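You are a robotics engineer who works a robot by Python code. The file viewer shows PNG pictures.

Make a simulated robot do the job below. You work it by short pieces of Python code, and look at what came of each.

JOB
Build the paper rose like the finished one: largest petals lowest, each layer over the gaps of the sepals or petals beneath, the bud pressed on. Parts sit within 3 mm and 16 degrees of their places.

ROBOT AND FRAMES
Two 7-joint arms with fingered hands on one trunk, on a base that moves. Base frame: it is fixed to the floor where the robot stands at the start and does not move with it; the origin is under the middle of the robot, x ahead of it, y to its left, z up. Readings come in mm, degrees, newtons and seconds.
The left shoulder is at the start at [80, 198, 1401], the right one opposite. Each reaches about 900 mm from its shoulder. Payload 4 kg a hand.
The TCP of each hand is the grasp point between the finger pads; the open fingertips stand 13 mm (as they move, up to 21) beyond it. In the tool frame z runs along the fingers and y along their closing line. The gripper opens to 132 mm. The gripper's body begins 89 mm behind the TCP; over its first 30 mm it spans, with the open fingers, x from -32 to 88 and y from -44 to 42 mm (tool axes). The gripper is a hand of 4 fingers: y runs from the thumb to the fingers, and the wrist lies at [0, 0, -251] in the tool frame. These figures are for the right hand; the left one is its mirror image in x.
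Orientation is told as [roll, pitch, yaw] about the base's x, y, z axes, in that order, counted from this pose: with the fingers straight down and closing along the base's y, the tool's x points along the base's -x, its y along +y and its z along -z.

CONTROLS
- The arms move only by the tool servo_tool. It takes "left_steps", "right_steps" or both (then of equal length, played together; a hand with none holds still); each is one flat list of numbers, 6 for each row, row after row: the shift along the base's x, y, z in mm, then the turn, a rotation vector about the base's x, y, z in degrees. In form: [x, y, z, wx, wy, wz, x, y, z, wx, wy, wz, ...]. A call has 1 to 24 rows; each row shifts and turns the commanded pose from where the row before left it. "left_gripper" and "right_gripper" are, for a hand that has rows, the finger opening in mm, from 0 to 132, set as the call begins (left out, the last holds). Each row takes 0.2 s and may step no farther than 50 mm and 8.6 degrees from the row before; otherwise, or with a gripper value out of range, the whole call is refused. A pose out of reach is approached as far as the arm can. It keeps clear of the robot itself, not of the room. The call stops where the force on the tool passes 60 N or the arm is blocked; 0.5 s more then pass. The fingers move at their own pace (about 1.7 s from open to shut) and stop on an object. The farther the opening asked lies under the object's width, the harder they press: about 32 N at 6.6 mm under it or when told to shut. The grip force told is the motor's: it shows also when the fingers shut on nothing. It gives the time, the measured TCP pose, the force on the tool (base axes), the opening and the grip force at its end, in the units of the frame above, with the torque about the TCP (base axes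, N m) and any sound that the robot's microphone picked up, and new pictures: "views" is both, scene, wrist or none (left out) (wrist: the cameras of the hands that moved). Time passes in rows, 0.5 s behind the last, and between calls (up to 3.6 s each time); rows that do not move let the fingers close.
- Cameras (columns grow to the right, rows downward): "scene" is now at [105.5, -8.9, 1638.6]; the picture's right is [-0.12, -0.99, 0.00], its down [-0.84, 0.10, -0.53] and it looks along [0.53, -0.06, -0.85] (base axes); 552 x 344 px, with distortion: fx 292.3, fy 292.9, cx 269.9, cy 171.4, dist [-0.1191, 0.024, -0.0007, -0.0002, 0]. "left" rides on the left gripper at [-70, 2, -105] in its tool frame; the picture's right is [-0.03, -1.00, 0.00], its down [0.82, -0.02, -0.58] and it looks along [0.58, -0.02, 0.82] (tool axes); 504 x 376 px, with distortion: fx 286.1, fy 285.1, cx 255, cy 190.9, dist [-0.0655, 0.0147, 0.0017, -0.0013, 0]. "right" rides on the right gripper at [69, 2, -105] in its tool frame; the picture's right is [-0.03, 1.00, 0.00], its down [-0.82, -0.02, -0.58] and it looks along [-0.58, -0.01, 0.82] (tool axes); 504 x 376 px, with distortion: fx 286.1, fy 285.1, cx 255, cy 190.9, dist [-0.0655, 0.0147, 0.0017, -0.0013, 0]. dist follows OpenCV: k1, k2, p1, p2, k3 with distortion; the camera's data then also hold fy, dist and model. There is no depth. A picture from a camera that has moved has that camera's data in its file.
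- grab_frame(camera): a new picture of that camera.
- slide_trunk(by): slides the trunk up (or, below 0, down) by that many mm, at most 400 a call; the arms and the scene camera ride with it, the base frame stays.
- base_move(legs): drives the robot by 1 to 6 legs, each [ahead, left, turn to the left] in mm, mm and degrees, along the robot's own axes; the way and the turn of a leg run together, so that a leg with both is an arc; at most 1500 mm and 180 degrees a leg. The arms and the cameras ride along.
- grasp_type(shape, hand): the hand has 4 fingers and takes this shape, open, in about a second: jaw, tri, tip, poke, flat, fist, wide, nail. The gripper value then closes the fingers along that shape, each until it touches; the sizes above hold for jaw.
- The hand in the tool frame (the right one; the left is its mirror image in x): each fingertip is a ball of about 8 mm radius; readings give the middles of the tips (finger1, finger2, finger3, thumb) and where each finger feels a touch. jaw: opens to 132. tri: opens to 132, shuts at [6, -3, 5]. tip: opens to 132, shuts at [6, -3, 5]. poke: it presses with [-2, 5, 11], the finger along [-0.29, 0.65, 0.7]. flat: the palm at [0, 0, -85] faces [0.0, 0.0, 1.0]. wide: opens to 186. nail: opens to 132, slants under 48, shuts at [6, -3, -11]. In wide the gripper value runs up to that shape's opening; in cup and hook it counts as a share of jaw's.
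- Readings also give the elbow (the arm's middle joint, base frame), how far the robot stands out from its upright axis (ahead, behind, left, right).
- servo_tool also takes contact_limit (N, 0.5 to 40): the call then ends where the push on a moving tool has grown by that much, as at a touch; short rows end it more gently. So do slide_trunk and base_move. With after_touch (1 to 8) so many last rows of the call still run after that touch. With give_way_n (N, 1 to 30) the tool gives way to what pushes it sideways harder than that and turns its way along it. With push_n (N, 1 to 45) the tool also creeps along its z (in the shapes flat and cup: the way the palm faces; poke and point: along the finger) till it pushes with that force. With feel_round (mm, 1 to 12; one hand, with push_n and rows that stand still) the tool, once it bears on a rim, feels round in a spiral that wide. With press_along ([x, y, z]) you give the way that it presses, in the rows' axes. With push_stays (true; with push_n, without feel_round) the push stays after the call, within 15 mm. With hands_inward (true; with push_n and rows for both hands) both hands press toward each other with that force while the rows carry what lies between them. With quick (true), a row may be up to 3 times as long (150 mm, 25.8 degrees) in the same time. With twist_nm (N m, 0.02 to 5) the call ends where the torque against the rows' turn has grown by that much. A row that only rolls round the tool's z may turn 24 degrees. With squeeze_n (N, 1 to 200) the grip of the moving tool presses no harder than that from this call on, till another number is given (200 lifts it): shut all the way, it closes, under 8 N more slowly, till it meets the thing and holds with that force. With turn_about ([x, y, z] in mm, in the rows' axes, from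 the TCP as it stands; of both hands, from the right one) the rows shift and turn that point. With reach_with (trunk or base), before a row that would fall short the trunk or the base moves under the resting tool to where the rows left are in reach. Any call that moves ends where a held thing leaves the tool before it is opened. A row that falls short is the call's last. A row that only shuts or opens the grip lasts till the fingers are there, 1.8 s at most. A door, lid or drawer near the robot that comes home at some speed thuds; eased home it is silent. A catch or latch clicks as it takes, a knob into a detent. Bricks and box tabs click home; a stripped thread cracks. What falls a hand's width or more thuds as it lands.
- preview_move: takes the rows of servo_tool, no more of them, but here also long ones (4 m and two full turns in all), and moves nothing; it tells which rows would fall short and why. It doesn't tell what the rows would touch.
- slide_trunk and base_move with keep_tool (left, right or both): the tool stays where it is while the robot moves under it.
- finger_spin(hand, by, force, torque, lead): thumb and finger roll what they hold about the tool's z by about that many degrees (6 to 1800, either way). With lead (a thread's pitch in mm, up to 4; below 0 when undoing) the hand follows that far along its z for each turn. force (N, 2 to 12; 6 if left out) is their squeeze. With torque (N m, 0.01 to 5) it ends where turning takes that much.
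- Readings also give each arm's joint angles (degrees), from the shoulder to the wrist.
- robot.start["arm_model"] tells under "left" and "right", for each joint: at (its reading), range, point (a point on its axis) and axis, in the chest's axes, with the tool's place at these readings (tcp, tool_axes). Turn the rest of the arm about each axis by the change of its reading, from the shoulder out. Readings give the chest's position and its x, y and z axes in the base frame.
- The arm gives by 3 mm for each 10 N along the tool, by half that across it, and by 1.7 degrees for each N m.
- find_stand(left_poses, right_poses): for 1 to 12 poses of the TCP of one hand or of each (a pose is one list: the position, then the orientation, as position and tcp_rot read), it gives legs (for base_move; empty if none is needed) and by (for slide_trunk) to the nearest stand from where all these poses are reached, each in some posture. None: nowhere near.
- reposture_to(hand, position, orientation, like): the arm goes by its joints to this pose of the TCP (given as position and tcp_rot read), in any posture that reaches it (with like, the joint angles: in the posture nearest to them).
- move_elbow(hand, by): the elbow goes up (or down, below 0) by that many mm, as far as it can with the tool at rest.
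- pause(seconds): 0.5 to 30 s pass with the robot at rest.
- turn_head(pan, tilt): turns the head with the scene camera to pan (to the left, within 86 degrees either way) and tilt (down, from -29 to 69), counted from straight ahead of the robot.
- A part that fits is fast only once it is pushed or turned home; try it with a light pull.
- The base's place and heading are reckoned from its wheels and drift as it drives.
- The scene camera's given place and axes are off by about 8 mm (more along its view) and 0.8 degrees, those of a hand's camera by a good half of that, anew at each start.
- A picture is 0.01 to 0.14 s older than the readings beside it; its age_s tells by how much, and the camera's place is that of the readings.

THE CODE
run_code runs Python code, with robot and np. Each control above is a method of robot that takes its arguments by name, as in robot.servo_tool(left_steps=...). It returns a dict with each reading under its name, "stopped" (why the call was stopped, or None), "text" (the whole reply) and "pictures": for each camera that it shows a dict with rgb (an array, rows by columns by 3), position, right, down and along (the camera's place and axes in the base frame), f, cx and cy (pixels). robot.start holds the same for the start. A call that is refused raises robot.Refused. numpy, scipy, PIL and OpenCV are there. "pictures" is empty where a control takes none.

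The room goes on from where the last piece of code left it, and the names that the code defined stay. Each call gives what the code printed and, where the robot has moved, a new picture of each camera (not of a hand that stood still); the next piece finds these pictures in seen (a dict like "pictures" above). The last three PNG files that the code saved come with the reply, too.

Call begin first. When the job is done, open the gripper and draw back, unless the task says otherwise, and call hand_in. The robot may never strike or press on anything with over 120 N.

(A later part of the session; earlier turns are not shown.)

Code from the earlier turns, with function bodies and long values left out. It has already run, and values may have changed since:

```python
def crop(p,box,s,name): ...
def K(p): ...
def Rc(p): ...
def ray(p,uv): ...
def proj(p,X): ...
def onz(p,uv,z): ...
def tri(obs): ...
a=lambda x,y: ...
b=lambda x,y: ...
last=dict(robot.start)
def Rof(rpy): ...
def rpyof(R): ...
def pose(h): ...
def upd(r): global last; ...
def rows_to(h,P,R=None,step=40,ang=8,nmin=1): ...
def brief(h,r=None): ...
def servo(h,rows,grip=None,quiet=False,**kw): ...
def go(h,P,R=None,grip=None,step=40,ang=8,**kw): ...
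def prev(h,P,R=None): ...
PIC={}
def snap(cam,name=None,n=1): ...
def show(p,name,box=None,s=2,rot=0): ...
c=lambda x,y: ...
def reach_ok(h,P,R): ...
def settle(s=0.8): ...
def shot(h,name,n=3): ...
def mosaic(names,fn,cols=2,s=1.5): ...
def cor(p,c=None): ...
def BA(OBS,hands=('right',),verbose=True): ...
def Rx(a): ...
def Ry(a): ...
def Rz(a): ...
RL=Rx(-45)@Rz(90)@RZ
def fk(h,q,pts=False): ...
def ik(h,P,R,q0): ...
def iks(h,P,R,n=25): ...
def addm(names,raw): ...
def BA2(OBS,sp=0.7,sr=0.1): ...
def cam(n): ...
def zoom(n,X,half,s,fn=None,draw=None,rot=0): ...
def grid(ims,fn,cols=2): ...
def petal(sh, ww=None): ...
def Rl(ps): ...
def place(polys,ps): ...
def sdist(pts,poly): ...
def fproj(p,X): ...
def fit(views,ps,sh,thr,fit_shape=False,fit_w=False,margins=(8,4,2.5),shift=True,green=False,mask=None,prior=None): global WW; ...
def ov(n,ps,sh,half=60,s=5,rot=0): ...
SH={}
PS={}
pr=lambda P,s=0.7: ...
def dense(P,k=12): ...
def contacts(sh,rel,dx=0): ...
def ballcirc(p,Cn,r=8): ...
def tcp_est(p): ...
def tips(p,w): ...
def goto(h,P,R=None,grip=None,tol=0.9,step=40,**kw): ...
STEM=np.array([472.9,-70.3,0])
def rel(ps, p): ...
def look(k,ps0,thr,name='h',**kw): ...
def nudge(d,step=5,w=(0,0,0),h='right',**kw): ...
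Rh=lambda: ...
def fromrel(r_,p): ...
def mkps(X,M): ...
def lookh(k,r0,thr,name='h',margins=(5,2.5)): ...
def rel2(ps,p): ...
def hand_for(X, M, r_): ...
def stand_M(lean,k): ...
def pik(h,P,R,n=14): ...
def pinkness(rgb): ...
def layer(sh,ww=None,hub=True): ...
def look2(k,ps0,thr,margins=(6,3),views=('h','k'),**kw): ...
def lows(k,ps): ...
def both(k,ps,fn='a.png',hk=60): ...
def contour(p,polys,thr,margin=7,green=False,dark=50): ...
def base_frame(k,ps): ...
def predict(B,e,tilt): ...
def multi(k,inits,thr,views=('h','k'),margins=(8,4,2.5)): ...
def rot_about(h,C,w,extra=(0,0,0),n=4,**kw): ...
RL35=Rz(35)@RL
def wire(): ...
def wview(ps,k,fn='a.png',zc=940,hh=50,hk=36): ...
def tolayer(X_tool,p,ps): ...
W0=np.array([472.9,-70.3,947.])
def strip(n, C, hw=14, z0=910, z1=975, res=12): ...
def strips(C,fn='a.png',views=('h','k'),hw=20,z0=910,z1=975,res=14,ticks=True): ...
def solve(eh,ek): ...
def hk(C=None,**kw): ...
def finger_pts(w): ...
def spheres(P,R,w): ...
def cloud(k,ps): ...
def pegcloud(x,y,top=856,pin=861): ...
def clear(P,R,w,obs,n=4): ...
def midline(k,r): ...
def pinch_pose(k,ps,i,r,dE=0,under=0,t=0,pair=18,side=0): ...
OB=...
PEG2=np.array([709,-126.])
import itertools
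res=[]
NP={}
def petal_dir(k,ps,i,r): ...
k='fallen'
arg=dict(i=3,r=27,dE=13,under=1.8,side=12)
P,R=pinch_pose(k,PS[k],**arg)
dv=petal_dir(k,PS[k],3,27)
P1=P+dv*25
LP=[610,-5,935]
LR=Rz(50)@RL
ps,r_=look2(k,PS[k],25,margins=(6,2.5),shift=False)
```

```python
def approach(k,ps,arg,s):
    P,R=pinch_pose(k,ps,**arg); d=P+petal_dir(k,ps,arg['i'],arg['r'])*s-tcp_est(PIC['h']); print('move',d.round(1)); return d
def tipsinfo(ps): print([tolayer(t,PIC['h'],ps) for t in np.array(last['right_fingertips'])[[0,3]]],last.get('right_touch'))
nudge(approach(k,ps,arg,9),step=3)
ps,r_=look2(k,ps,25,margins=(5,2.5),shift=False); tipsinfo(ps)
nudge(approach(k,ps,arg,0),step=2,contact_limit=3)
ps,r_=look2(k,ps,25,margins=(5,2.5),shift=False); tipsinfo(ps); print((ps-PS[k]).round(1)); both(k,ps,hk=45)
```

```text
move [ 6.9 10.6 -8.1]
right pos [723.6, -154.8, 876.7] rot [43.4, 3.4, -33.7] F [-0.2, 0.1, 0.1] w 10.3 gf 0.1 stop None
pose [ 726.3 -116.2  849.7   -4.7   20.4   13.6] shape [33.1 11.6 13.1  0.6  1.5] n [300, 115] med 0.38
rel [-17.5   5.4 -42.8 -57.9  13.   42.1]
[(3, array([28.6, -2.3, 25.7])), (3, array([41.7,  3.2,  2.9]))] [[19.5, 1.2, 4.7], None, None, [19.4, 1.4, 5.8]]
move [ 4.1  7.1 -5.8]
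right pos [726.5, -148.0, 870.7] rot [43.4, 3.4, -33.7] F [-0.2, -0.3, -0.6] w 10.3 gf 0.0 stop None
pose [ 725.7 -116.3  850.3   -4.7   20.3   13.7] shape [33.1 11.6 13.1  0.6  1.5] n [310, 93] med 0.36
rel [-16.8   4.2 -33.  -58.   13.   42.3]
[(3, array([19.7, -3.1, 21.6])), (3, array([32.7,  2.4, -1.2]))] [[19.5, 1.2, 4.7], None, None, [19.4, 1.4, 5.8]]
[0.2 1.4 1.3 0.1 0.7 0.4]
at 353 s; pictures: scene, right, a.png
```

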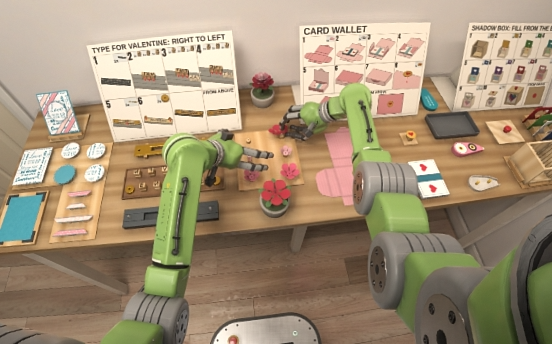

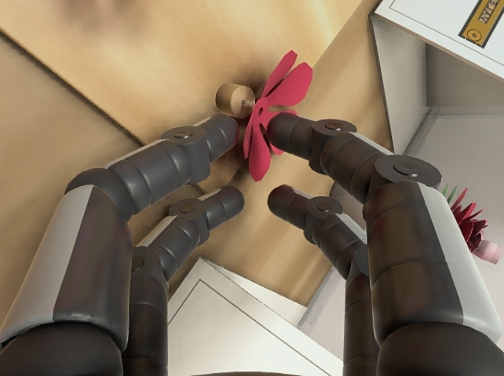

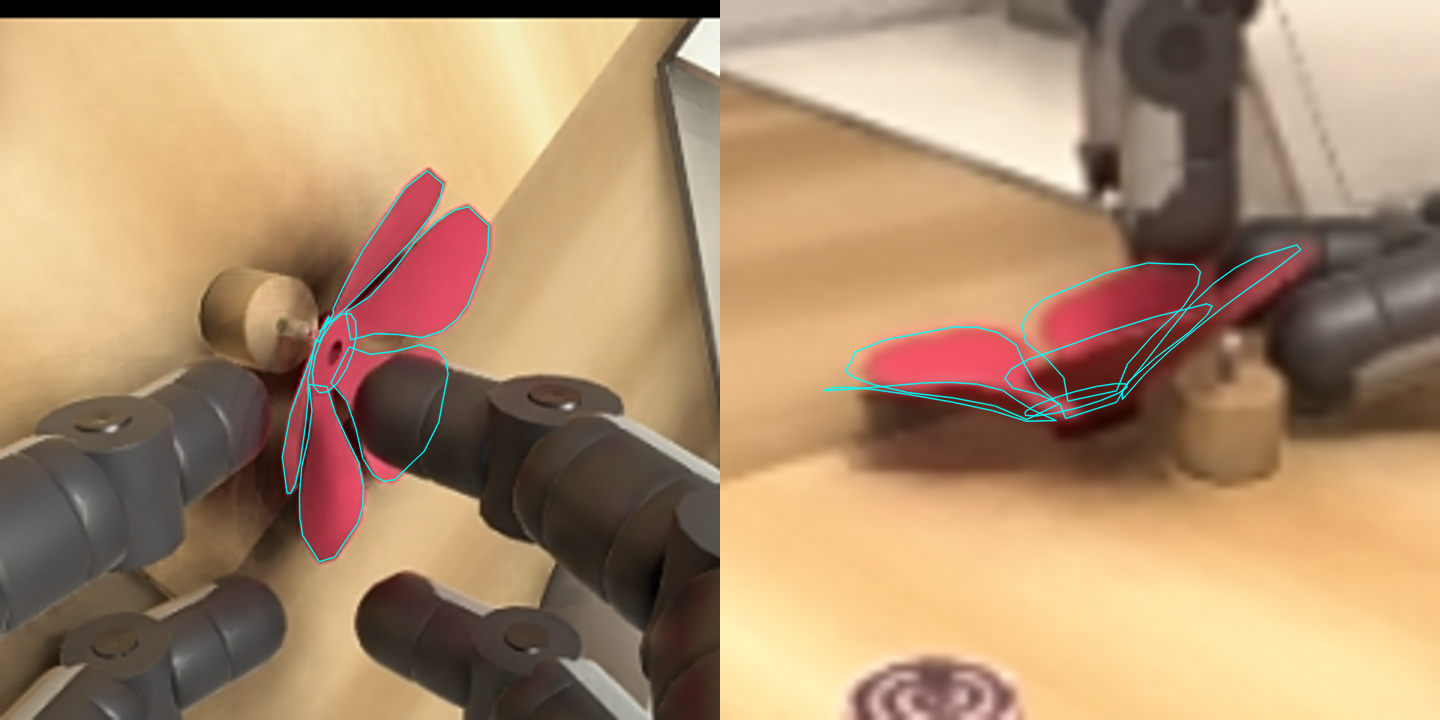

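```python
def upd(r):
    for h in ('left','right'):
        if h+'_position' in r: last.pop(h+'_touch',None)
    last.update(r); return r
nudge([0.5,0.8,0],quiet=True)
servo('right',[[0]*6]*6,0,squeeze_n=3); settle(1.0); print(last['right_fingertips'],last.get('right_touch'),last['right_grip_force'])
ps,r_=look2(k,ps,25,margins=(10,5,2.5),shift=False); tipsinfo(ps); both(k,ps,hk=45)
nudge([-2,-2,30],step=3)
def nominal(k,ps,i,r):
    # in-hand pose when the petal lies square in the pinch
    z,sl=midline(k,r); M=(Rz(72*i)@Rz(90)@Rx(90-sl)).T; return mkps(np.array([-18,0,-5])-M@Rz(72*i)@np.array([r,0,z]),M)
rn=nominal(k,ps,3,27); print(rn.round(1))
shot('left','k',2); p=shot('right','h',2)
ps=multi(k,[fromrel(rn,p),fromrel(r_,p)],25); r_in=rel2(ps,p); print(r_in.round(1)); tipsinfo(ps); both(k,ps,'b.png',hk=45)
```

```text
right pos [726.9, -148.4, 870.8] rot [43.5, 3.4, -33.7] F [-0.7, -2.1, 0.2] w 0.1 gf 3.3 stop None
[[17.9, 6.4, 5.4], [-18.0, 8.4, 4.7], [-17.6, -5.0, 4.7], [18.9, -8.0, 4.7]] [[17.5, 0.1, 5.7], None, None, [19.8, -3.9, 9.6]] 3.3
pose [ 725.8 -117.4  851.4  -15.7   12.5   19.9] shape [33.1 11.6 13.1  0.6  1.5] n [319, 125] med 0.41
rel [-16.6   4.4 -31.5 -63.5  -2.   53.7]
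[(3, array([22.5, -0.4, 13.5])), (3, array([29.5, -1.6,  0.9]))] [[17.3, -0.1, 5.5], None, None, [20.1, -3.3, 9.1]]
right pos [725.0, -150.0, 898.3] rot [43.4, 3.3, -33.9] F [0.2, 0.6, 0.0] w 0.1 gf 2.8 stop None
[-18.   -0.9 -33.7 -71.9   0.   54. ]
pose [ 718.3 -127.6  885.2  -24.8   18.    58.2] shape [33.1 11.6 13.1  0.6  1.5] n [253, 83] med 0.81
pose [ 723.6 -118.5  880.7  -16.5   13.    19.9] shape [33.1 11.6 13.1  0.6  1.5] n [405, 108] med 0.38
[2929, 1844]
[-16.5   4.6 -30.8 -64.4  -2.1  53.8]
[(3, array([21.6, -0.9, 13.3])), (3, array([28.2, -0.8,  0.8]))] [[17.4, 1.3, 5.0], None, None, [18.5, -1.2, 5.0]]
at 361 s; pictures: scene, right, a.png, b.png
```

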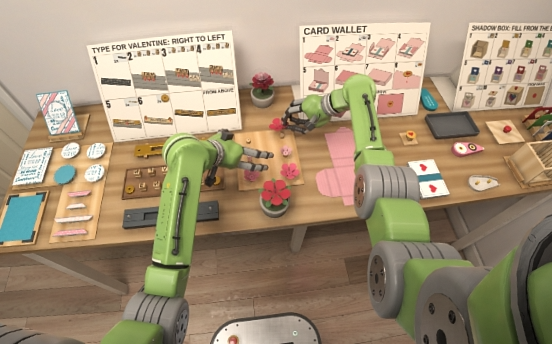

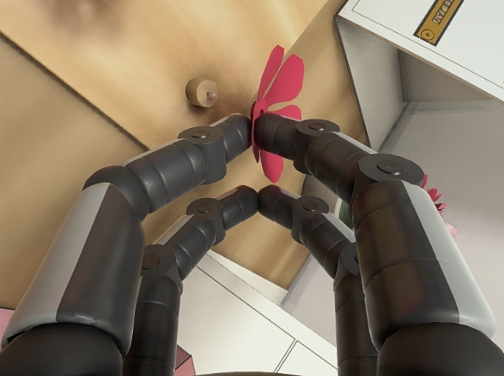

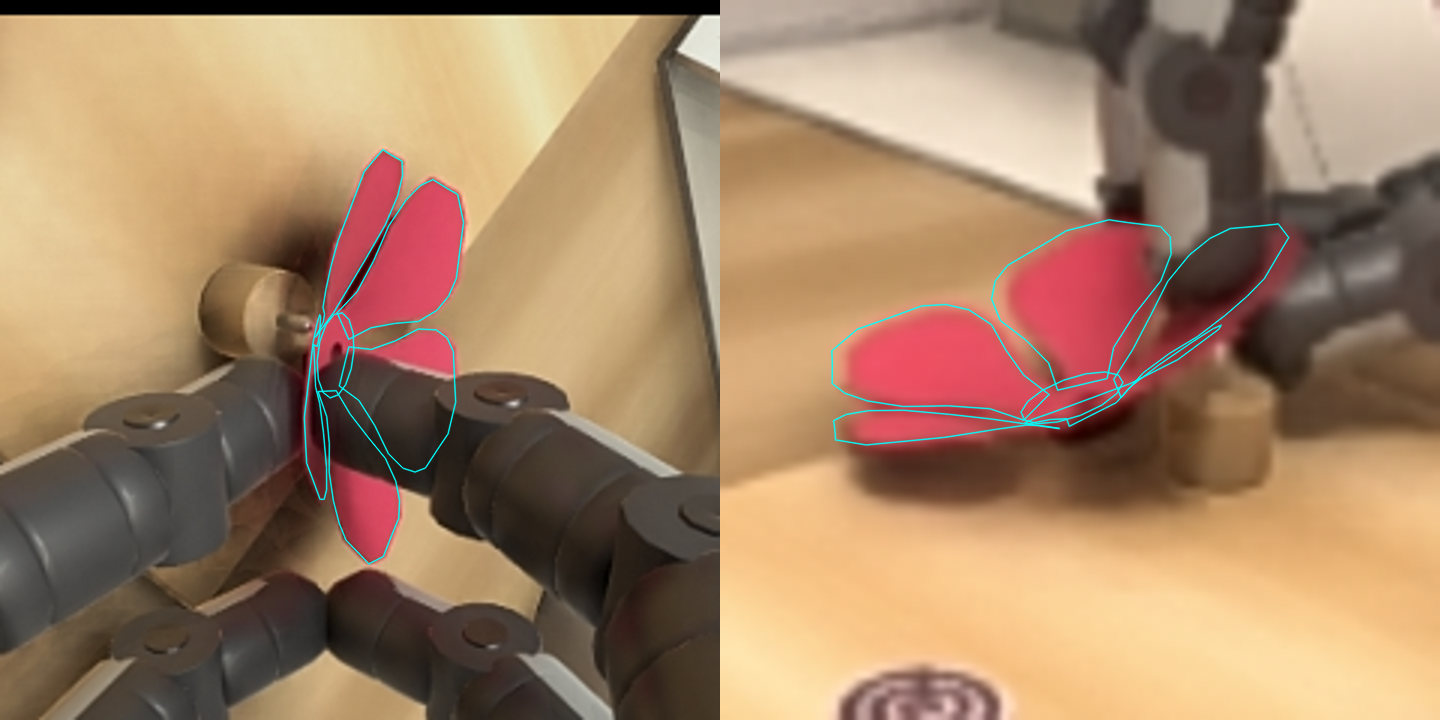

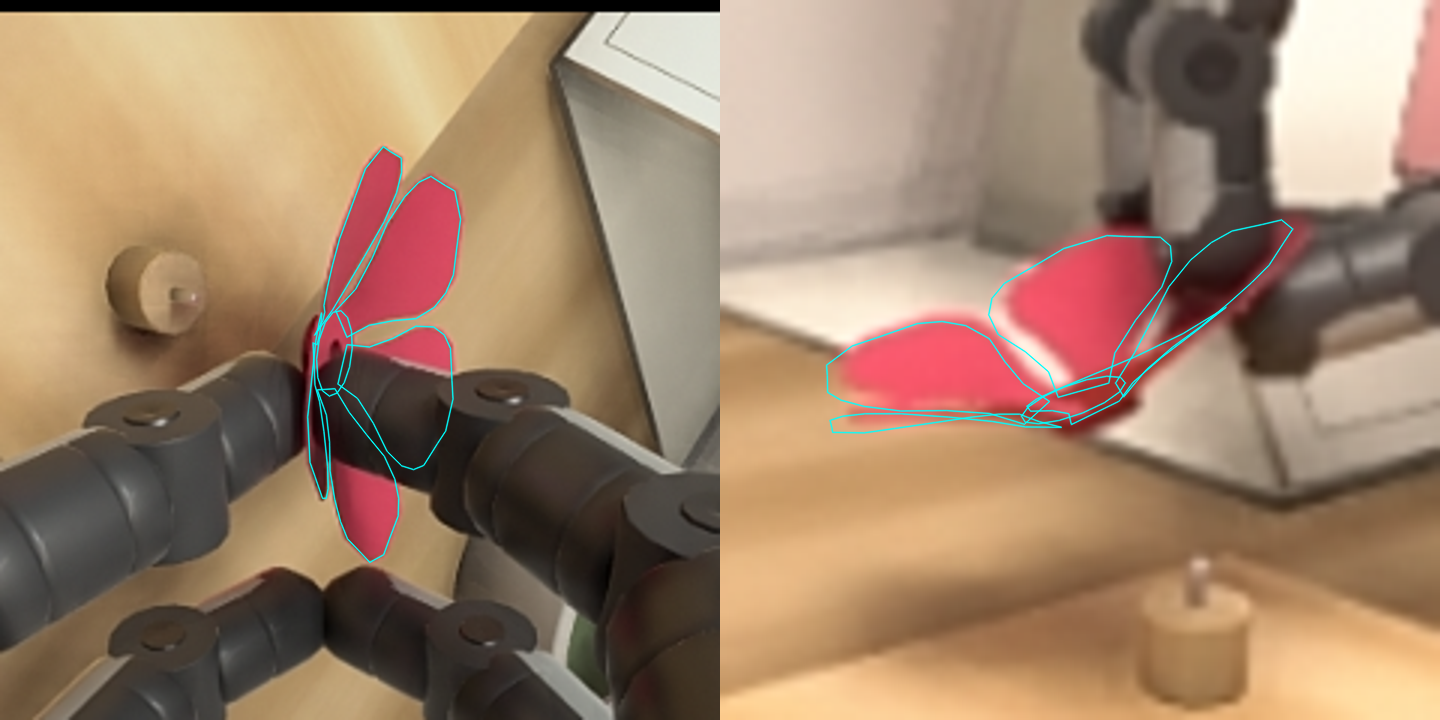

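```python
nudge([-20,-10,70],step=15)
for az in (216,288):
    MT=Rz(az-216-0.5); P,R=hand_for([472.9,-70.3,960],MT,r_in); print(az,P.round(0),rpyof(R).round(0))
    q,e_=ik('right',P,R,np.array([20,-30,60,60,100,-120,-40.])); print(q.round(0),round(e_,1),fk('right',q,True)[2][3].round(0)); pik('right',P,R,10)
```

```text
right pos [706.4, -159.0, 971.0] rot [43.5, 3.4, -33.8] F [-0.1, -0.9, -0.9] w 0.1 gf 2.9 stop None
216 [ 459. -102.  969.] [ 64.   2. -53.]
[ 13. -60.  56. 100.  74. -68. -45.] 0.0 [ -20. -168. 1084.]
    [  13.  -65.   62.   96. -142.   67.   96.] [ -19. -168. 1097.]
    [ 13. -38.  19. 123.  72. -75. -34.] [ -17. -169. 1034.]
288 [498. -93. 969.] [64.  2. 19.]
[  13.    5.   62.   18.  127. -159.  -39.] 0.0 [ 281. -239. 1139.]
    [  13.    6.   68.    7.  121. -152.  -48.] [ 286. -240. 1159.]
at 363 s; pictures: scene, right
```

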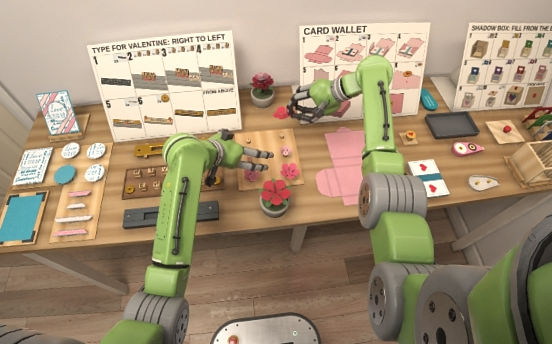

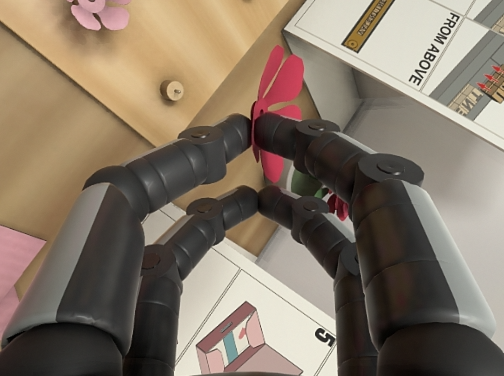

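```python
go('left',[600,40,990],LR,step=25); RL14=Rz(14)@RL
go('left',[560,110,990],RL14)
r=upd(robot.base_move(legs=[[-90,0,0]])); print(r['stopped'],r['robot x, y, heading']); brief('right');brief('left')
MT=Rz(-0.5); P,R=hand_for([472.9,-70.3,985],MT,r_in)
if reach_ok('right',P+[70,-20,10],R): go('right',P+[70,-20,10],R,step=15,ang=4)
if reach_ok('right',P,R): go('right',P,R,step=12,ang=4)
LOBS=STEM+Rz(14)@np.array([0,85,0])+[0,0,922]
if reach_ok('left',LOBS,RL14): go('left',LOBS+[0,30,10],RL14,step=20,quiet=True); go('left',LOBS,RL14,step=20)
print(last['right_joint angles'],last['right_elbow'],last['left_joint angles'],last['chest position'])
ps,r_=look2(k,(r_in,),25,margins=(6,2.5),shift=False); both(k,ps,'b.png',hk=60); strips(W0,hw=30,z0=910,z1=1000,res=10)
```

```text
left pos [600.8, 39.3, 987.9] rot [0.1, 44.8, 140.1] F [0.5, 0.2, -0.1] w 131.9 gf 0.0 stop None
left pos [559.3, 110.4, 992.3] rot [-0.4, 45.2, 103.7] F [-0.2, -0.3, 0.2] w 131.9 gf 0.0 stop None
None [-72.0, 1.5, 0.2]
right pos [611.8, -158.5, 972.4] rot [43.6, 3.2, -33.8] F [-0.5, 0.6, 0.2] w 0.1 gf 2.6 stop None
left pos [465.3, 110.4, 993.4] rot [-0.5, 45.2, 103.8] F [0.4, -0.9, 0.7] w 131.9 gf 0.0 stop None
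right pos [532.6, -120.6, 1001.7] rot [64.4, 2.1, -53.2] F [0.0, 0.3, -1.0] w 0.1 gf 3.6 stop None
right pos [479.9, -107.1, 996.4] rot [64.4, 1.3, -53.4] F [-0.2, 0.5, 0.7] w 0.1 gf 3.1 stop stopped in row 7 (right hand): the arm was blocked (arm near the robot's body); the commanded pose is now the measured one
left pos [452.2, 11.9, 921.1] rot [0.1, 45.0, 104.1] F [0.9, -0.4, -0.1] w 131.9 gf 0.1 stop None
[9.3, -38.0, 58.5, 85.6, 68.4, -72.4, -31.2] [-0.6, -193.3, 1057.0] [-1.9, -4.5, 32.5, 80.8, 80.1, -113.2, -118.4] [-67.5, -0.5, 1333.5]
pose [492.8 -76.5 988.4  -1.1  -0.4   0.1] shape [33.1 11.6 13.1  0.6  1.5] n [301, 161] med 0.51
rel [-16.9   4.  -30.1 -64.8  -3.   55. ]
h lateral [ 0.35 -0.94  0.  ]
k lateral [-0.96 -0.27  0.  ]
at 376 s; pictures: scene, right, left, b.png, a.png
```

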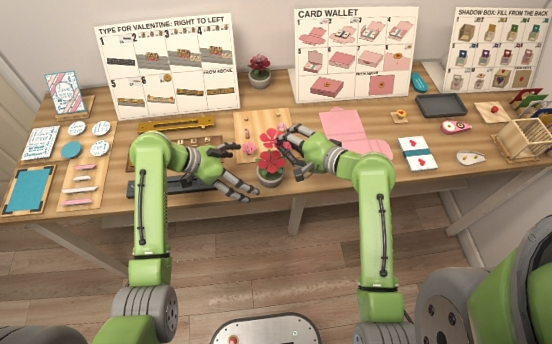

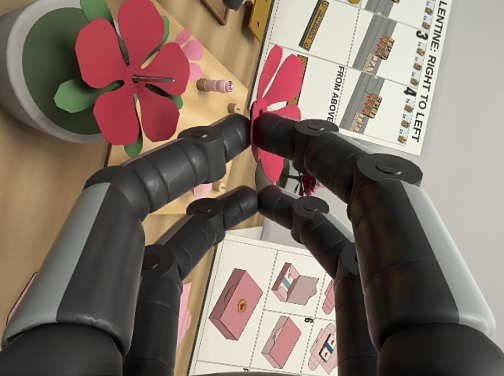

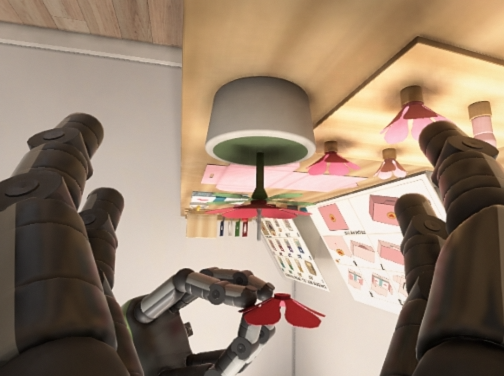

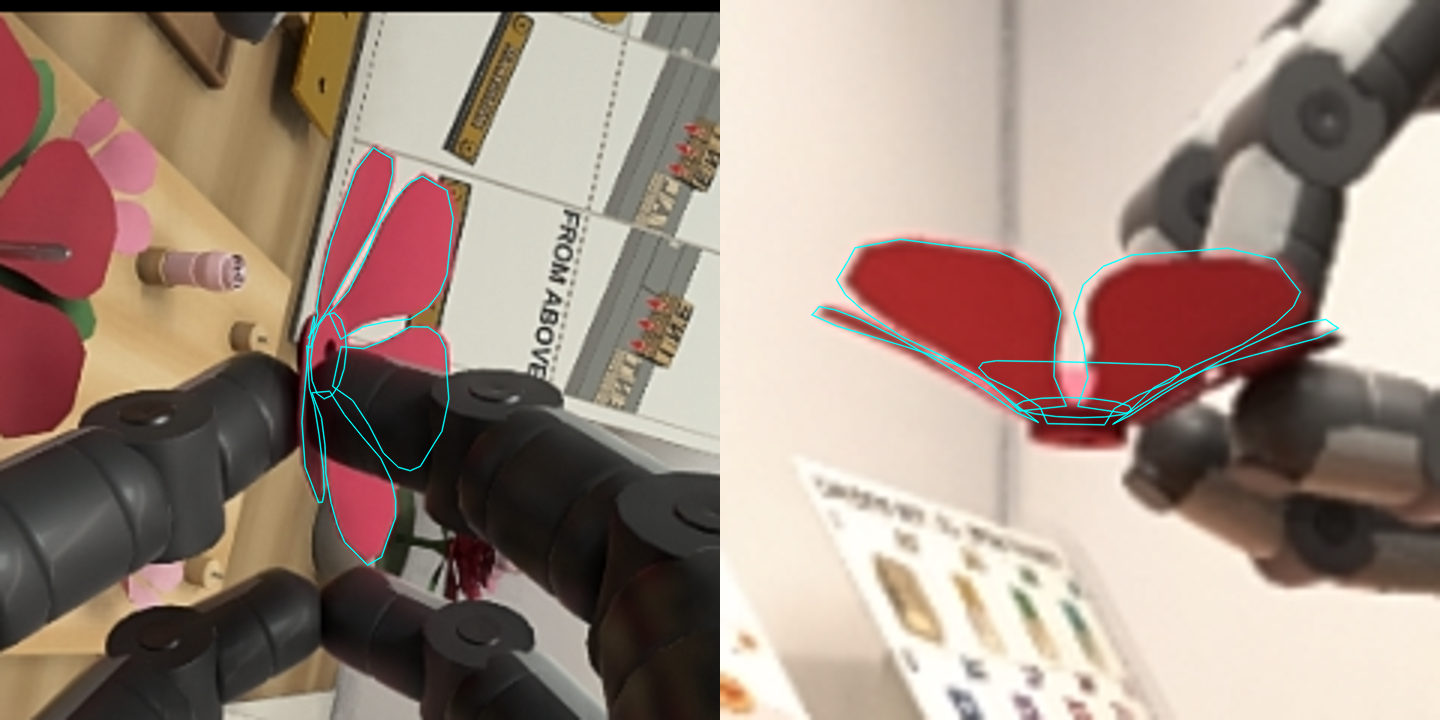

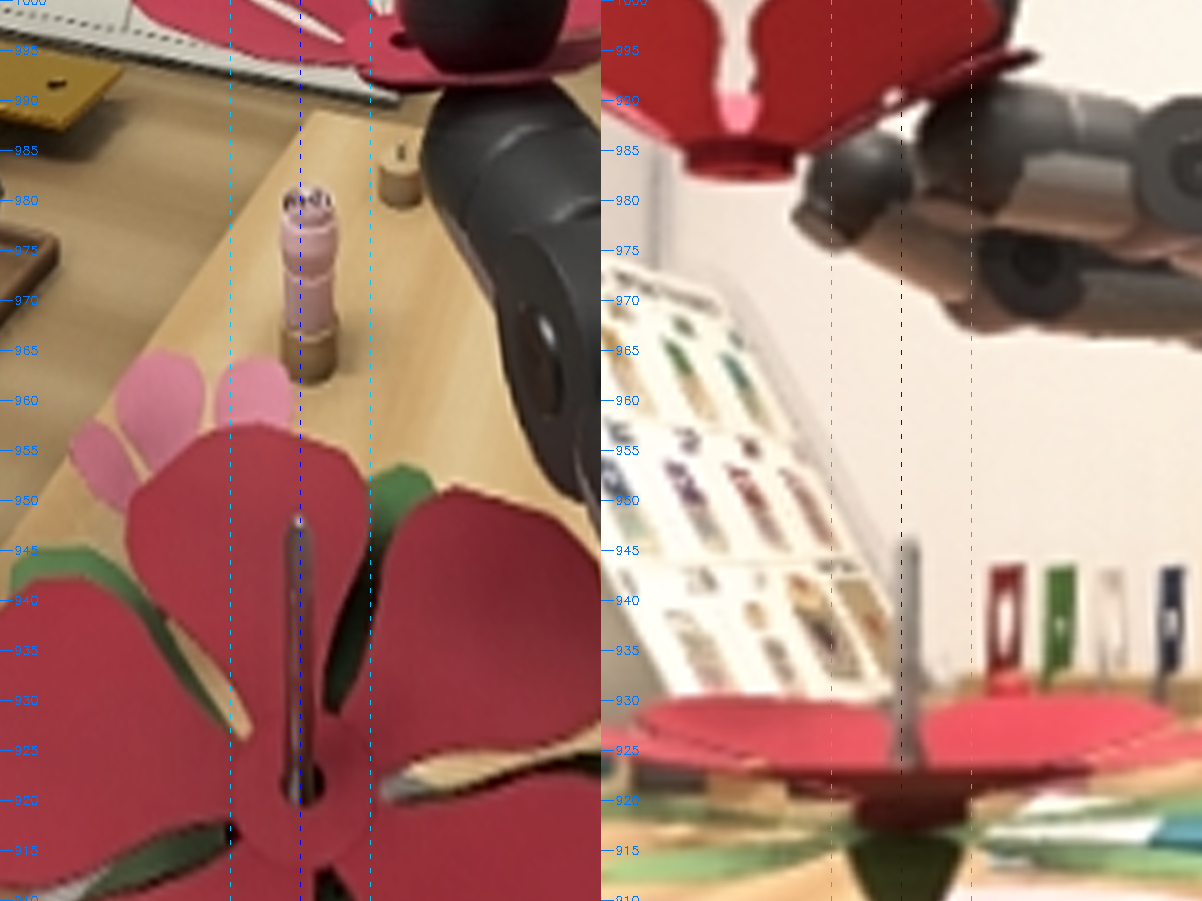

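```python
r=upd(robot.base_move(legs=[[-80,0,0]],keep_tool='both')); print(r['stopped'],r['robot x, y, heading']); brief('right');brief('left')
r_in=np.array([-16.7,4.2,-30.4,-64.6,-2.6,54.5])
P,R=hand_for([472.9,-70.3,980],MT,r_in)
if reach_ok('right',P,R): go('right',P,R,step=8,ang=4)
r=goto('right',P-[0,0,18],R,step=4)
print(last['right_joint angles'],last['right_elbow'],last['left_joint angles'],last['chest position'])
hk()
```

```text
None [-152.6, 0.7, -0.2]
right pos [478.6, -109.9, 997.4] rot [64.5, 1.3, -53.4] F [-0.3, 0.1, 0.4] w 0.1 gf 3.1 stop None
left pos [449.5, 11.8, 920.9] rot [0.0, 45.0, 104.0] F [0.5, 0.0, 0.3] w 131.9 gf 0.0 stop None
right pos [458.9, -99.8, 986.2] rot [64.7, 1.7, -53.3] F [0.3, -0.6, -0.4] w 0.1 gf 2.2 stop None
right pos [459.8, -101.1, 970.7] rot [64.6, 2.7, -53.8] F [0.5, 0.0, 0.1] w 0.1 gf 3.6 stop None
[7.0, -24.0, 53.3, 72.7, 67.2, -66.9, -33.6] [-27.0, -203.6, 1050.8] [-1.5, 13.0, 25.9, 64.7, 77.6, -108.1, -124.9] [-148.0, -0.4, 1333.9]
h lateral [ 0.26 -0.97  0.  ]
k lateral [-0.96 -0.28  0.  ]
at 384 s; pictures: scene, right, a.png
```

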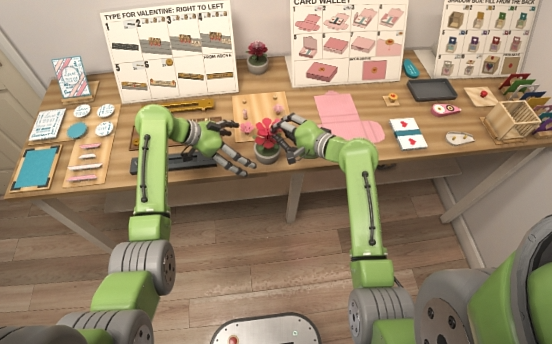

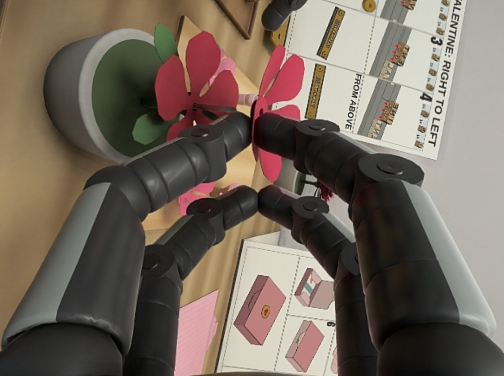

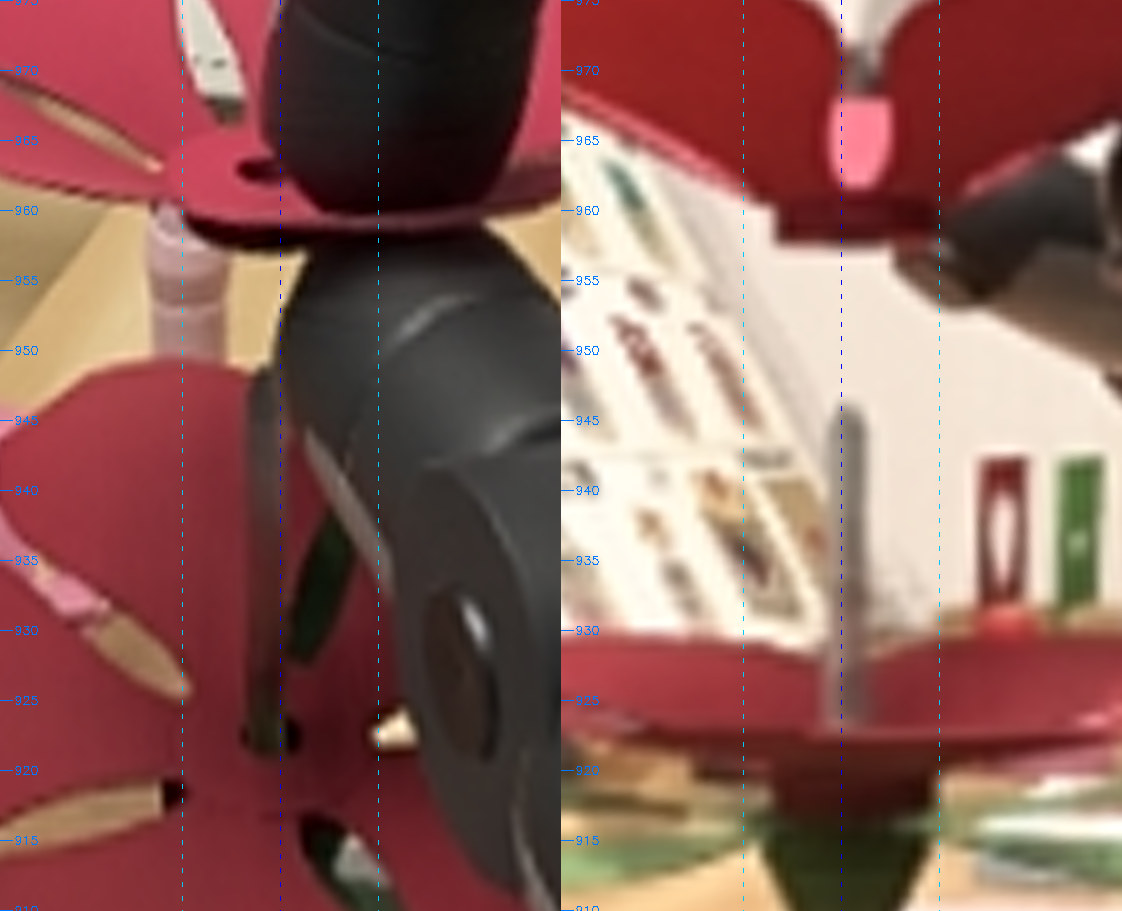

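```python
nudge(-solve(0,0.7)+[0,0,-9],step=2); hk()
```

```text
error [-0.68 -0.18]
right pos [459.8, -102.5, 960.7] rot [64.5, 2.5, -53.7] F [0.5, 0.2, -0.2] w 0.1 gf 3.1 stop None
h lateral [ 0.27 -0.96  0.  ]
k lateral [-0.96 -0.28  0.  ]
at 387 s; pictures: scene, right, a.png
```

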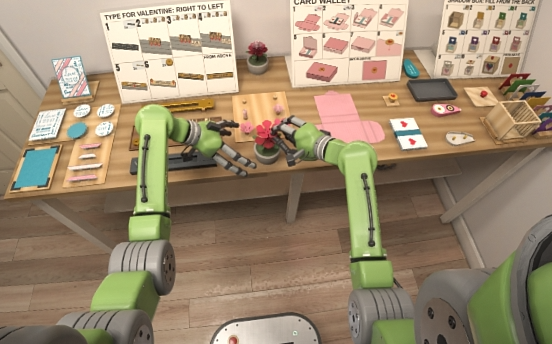

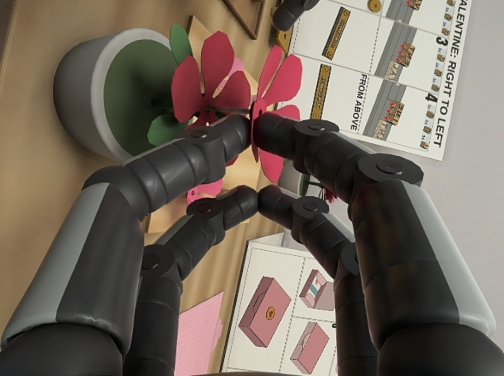

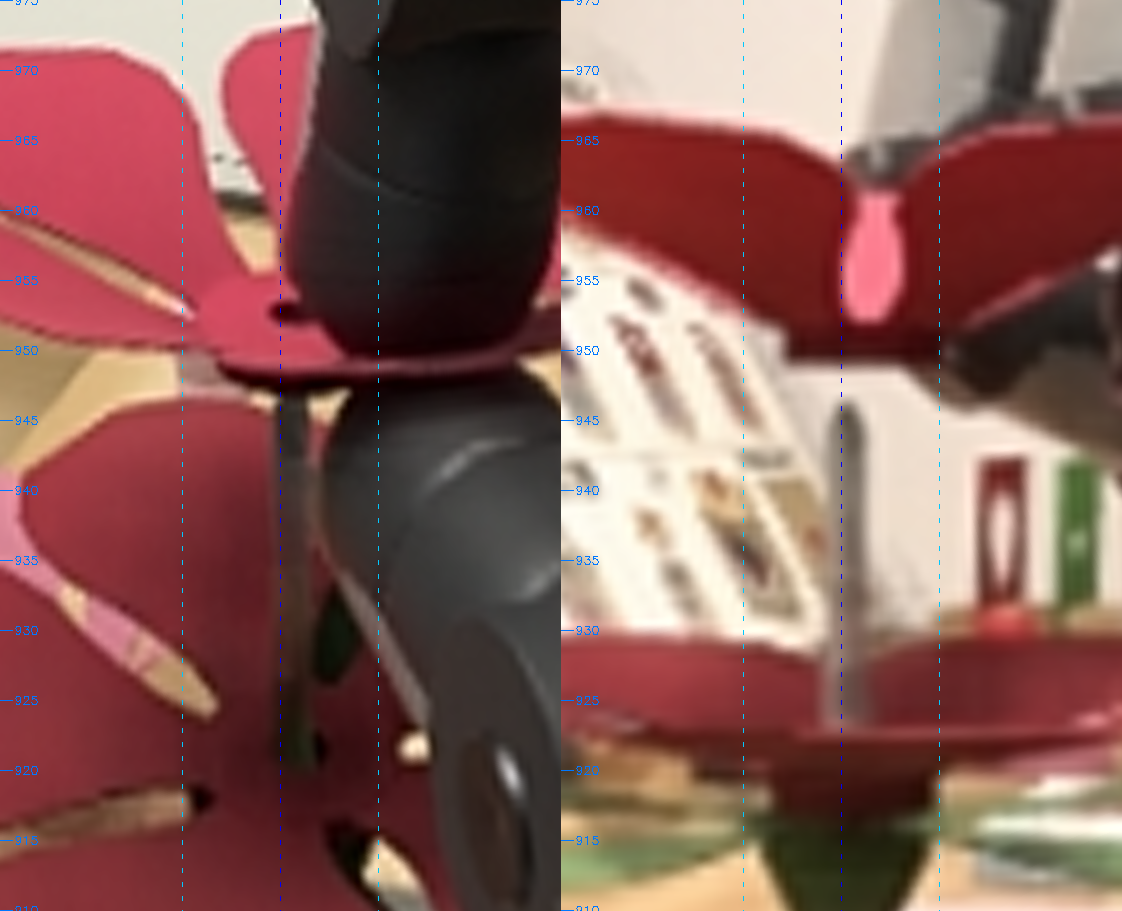

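```python
nudge(-solve(0.4,1.25)+[0,0,-1],step=1); hk(z0=925,z1=965,res=20,hw=15)
```

```text
error [-1.09 -0.73]
right pos [460.5, -101.4, 961.3] rot [64.6, 2.6, -53.8] F [0.3, 0.5, -0.2] w 0.1 gf 2.8 stop None
h lateral [ 0.26 -0.96  0.  ]
k lateral [-0.96 -0.28  0.  ]
at 390 s; pictures: scene, a.png
```

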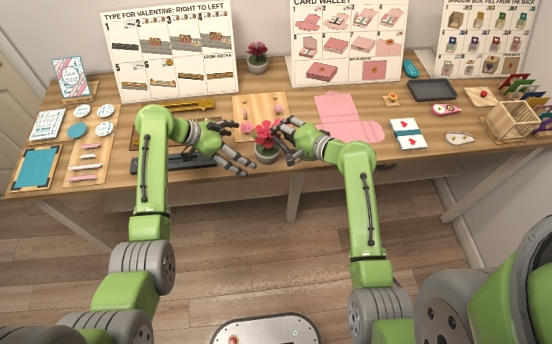

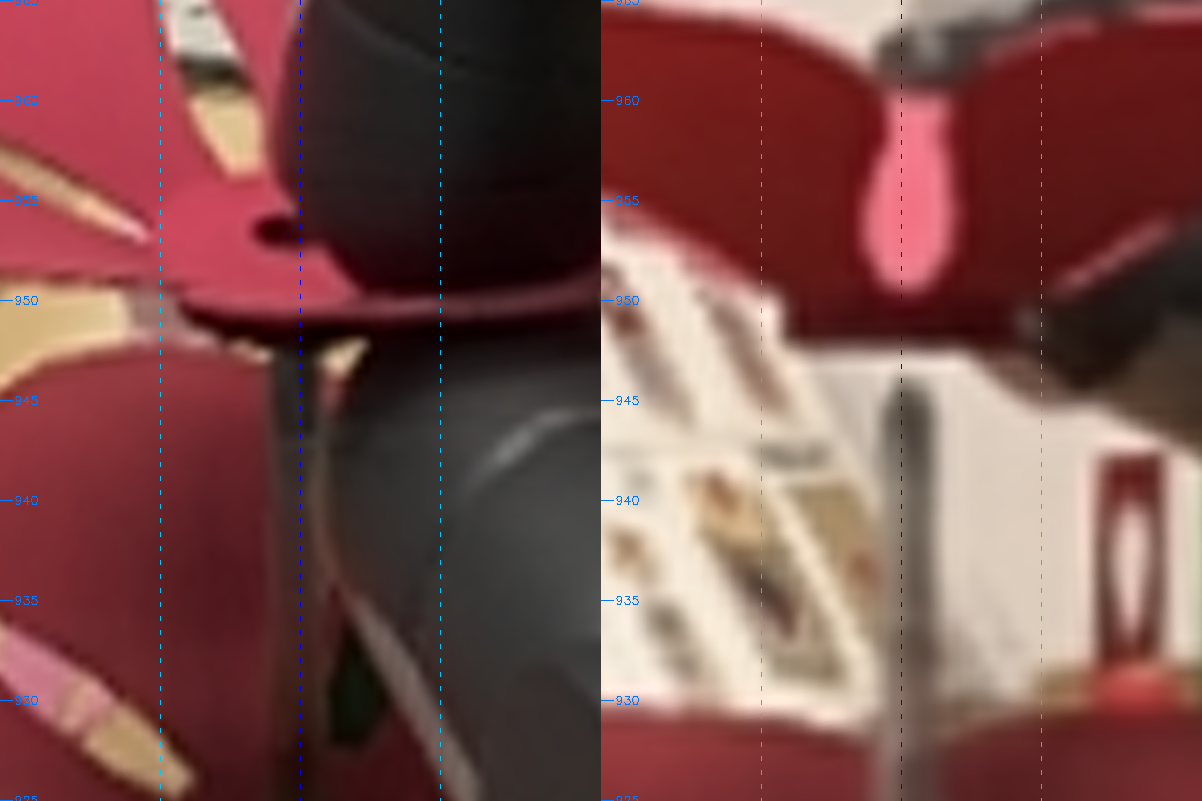

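```python
nudge(-solve(0.1,-0.3)+[0,0,-1],step=1,quiet=True); nudge([0,0,-11],step=1.5,contact_limit=3); hk(hw=40,z0=905,z1=970,res=10); print(last.get('right_touch'))
```

```text
error [ 0.32 -0.02]
right pos [458.7, -100.8, 948.7] rot [64.6, 2.6, -53.8] F [-0.1, 0.4, -0.4] w 0.1 gf 3.5 stop None
h lateral [ 0.26 -0.97  0.  ]
k lateral [-0.96 -0.28  0.  ]
[[18.3, -0.2, 4.6], None, None, [18.3, -1.1, 4.7]]
at 394 s; pictures: scene, right, a.png
```

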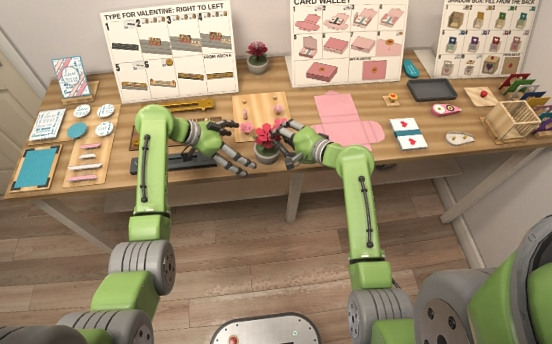

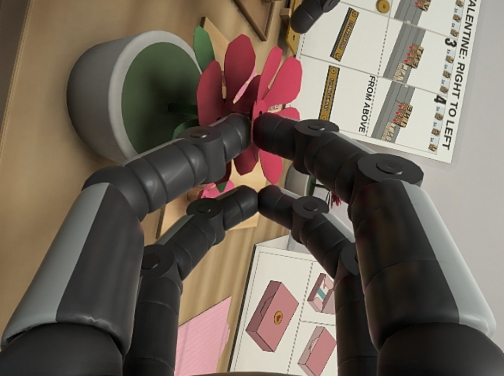

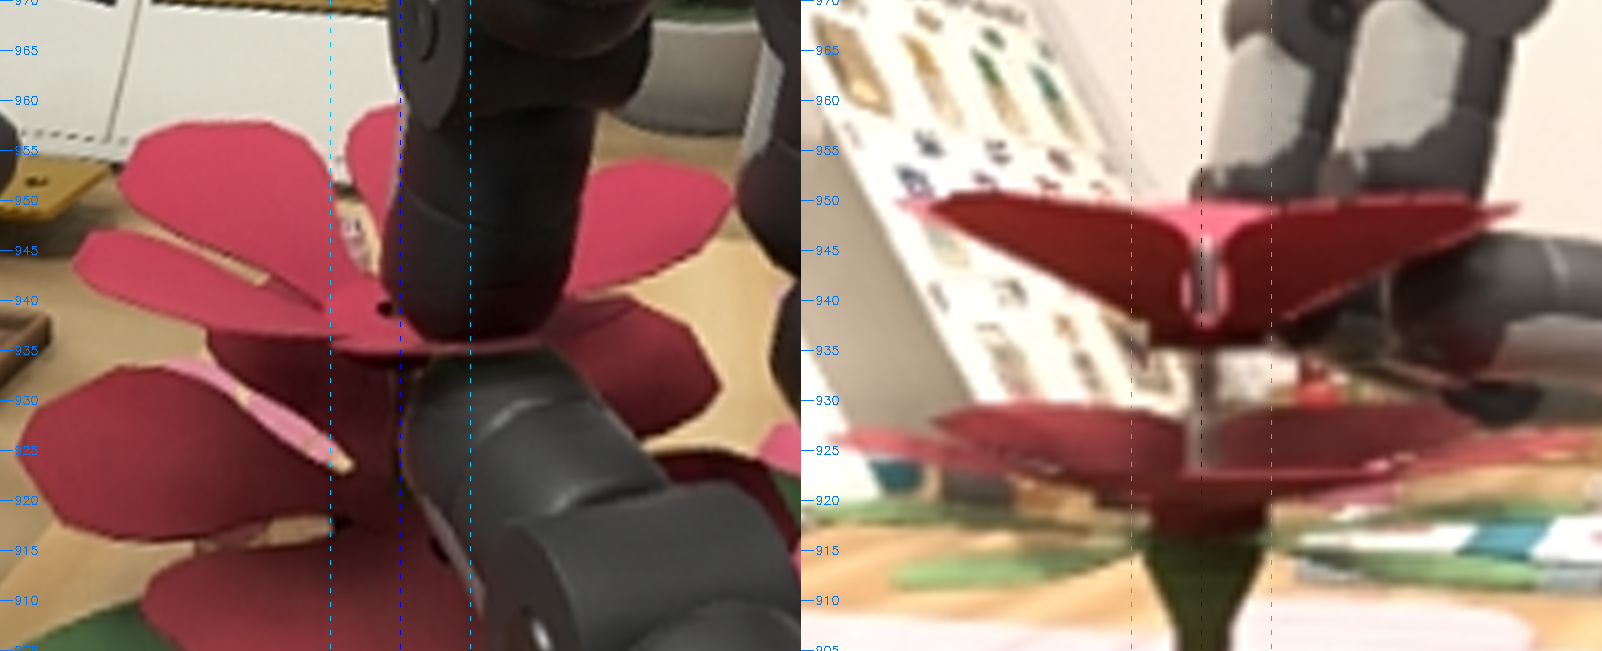

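```python
nudge([0,0,1.5],quiet=True)
servo('right',[[0]*6]*2,9)
out=Rz(215.5)@[1,0,0]
nudge(out*22+[0,0,3],step=2,contact_limit=4)
hk(hw=40,z0=905,z1=970,res=10)
```

```text
right pos [460.0, -100.5, 949.7] rot [64.6, 2.5, -53.7] F [0.4, 0.1, 0.2] w 8.6 gf 0.2 stop None
right pos [443.2, -114.4, 951.0] rot [64.6, 2.5, -53.8] F [-0.2, -1.3, -0.4] w 8.6 gf 0.0 stop None
h lateral [ 0.31 -0.95  0.  ]
k lateral [-0.96 -0.28  0.  ]
at 400 s; pictures: scene, right, a.png
```

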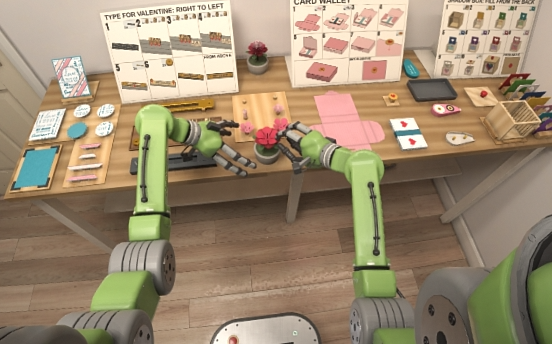

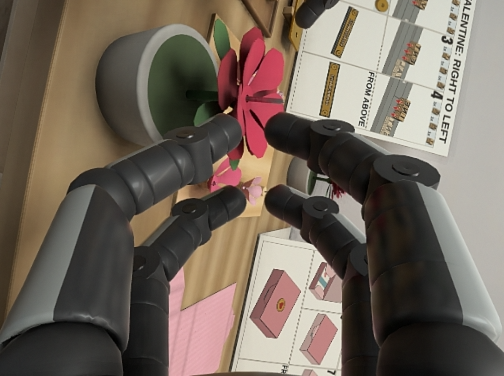

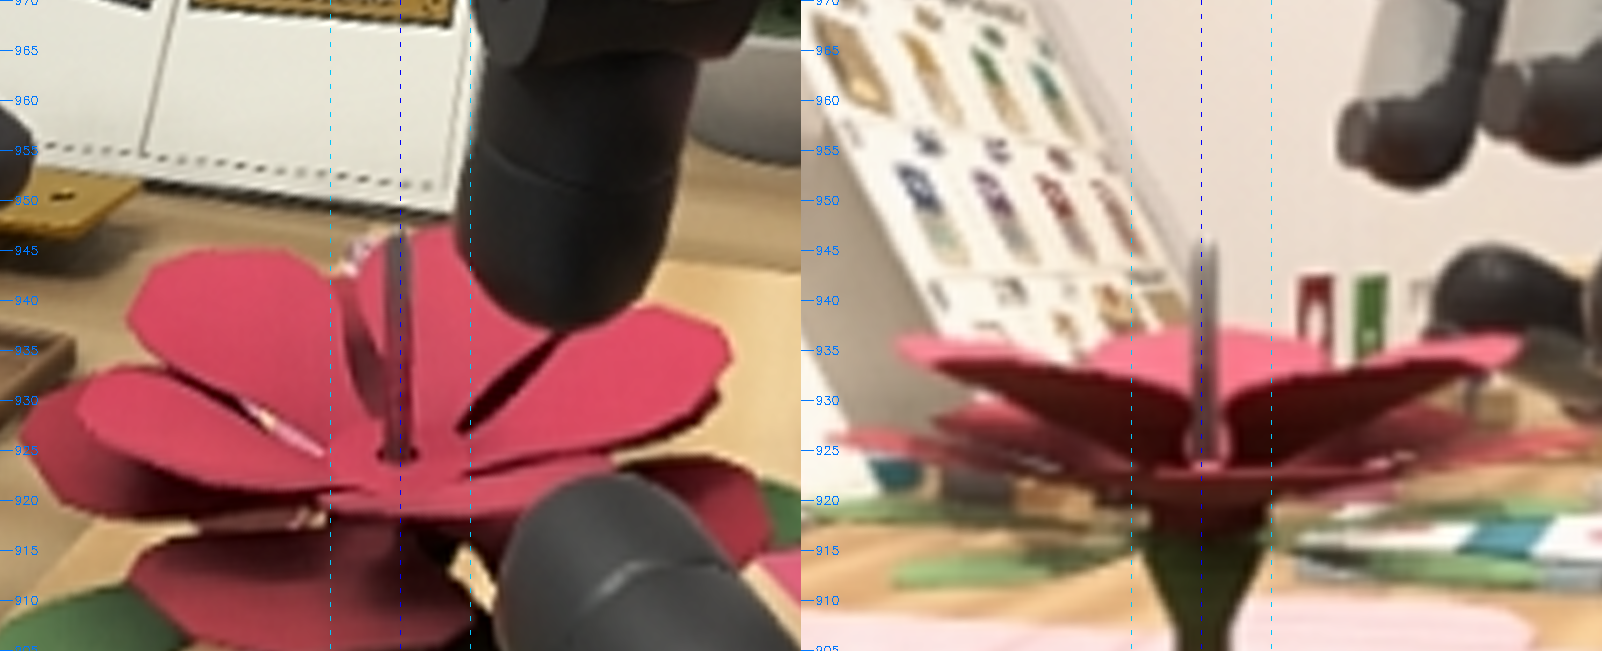

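```python
nudge(out*10+[0,0,10],step=6,quiet=True); nudge([0,0,50],step=15)
go('left',[430,70,950],RL35)
r=upd(robot.base_move(legs=[[60,0,0]],keep_tool='both')); print(r['stopped'],r['robot x, y, heading'])
TOP=([495,-70,1000],[0,0,0])
if reach_ok('right',*TOP): go('right',*TOP,grip=80,step=20,ang=6)
p=shot('right','top2',3)
def stackov(n,items,half=90,s=5):
    dr=[]
    for (k,ps),col in zip(items,[(0,255,255),(255,255,0),(0,0,255),(255,255,255),(0,255,0)]):
        dr+=[(np.vstack([P,P[:1]]),col) for P in place(layer(SH[k],hub=False),ps)]
    return zoom(n,[472.9,-70.3,930],half,s,draw=dr)
p1,_=fit(['top2'],[472.9,-70.3,921,0,0,-37],SH['big'],22,margins=(4,2),shift=False)
grid([zoom('top2',[472.9,-70.3,930],85,5),stackov('top2',[('big',p1),('fallen',np.array([*p1[:2],p1[2]+4,0,0,-1]))],85)],'a.png')
ps3,_=fit(['top2'],PS['pink'],SH['pink'],16,margins=(6,2.5),shift=False)
```

```text
right pos [433.1, -120.5, 1012.0] rot [64.6, 2.5, -53.8] F [-0.8, 0.7, 0.0] w 8.6 gf 0.0 stop None
left pos [429.4, 70.7, 949.0] rot [0.1, 44.9, 125.4] F [0.4, 0.3, 0.3] w 131.9 gf 0.0 stop None
None [-113.9, -0.7, -0.2]
right pos [495.3, -68.4, 998.7] rot [0.0, -0.2, -0.2] F [-0.1, 0.3, -0.5] w 80.0 gf 0.1 stop None
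pose [472.3 -70.8 919.8  -0.8   0.5 -37.1] shape [38.   6.3 14.7  0.3  1.1] n [229] med 0.11
pose [ 564.7 -126.3  856.4   -0.3   -0.4   34.2] shape [28.3 14.2 11.4  0.1  1.7] n [228] med 0.16
at 409 s; pictures: scene, right, left, a.png
```

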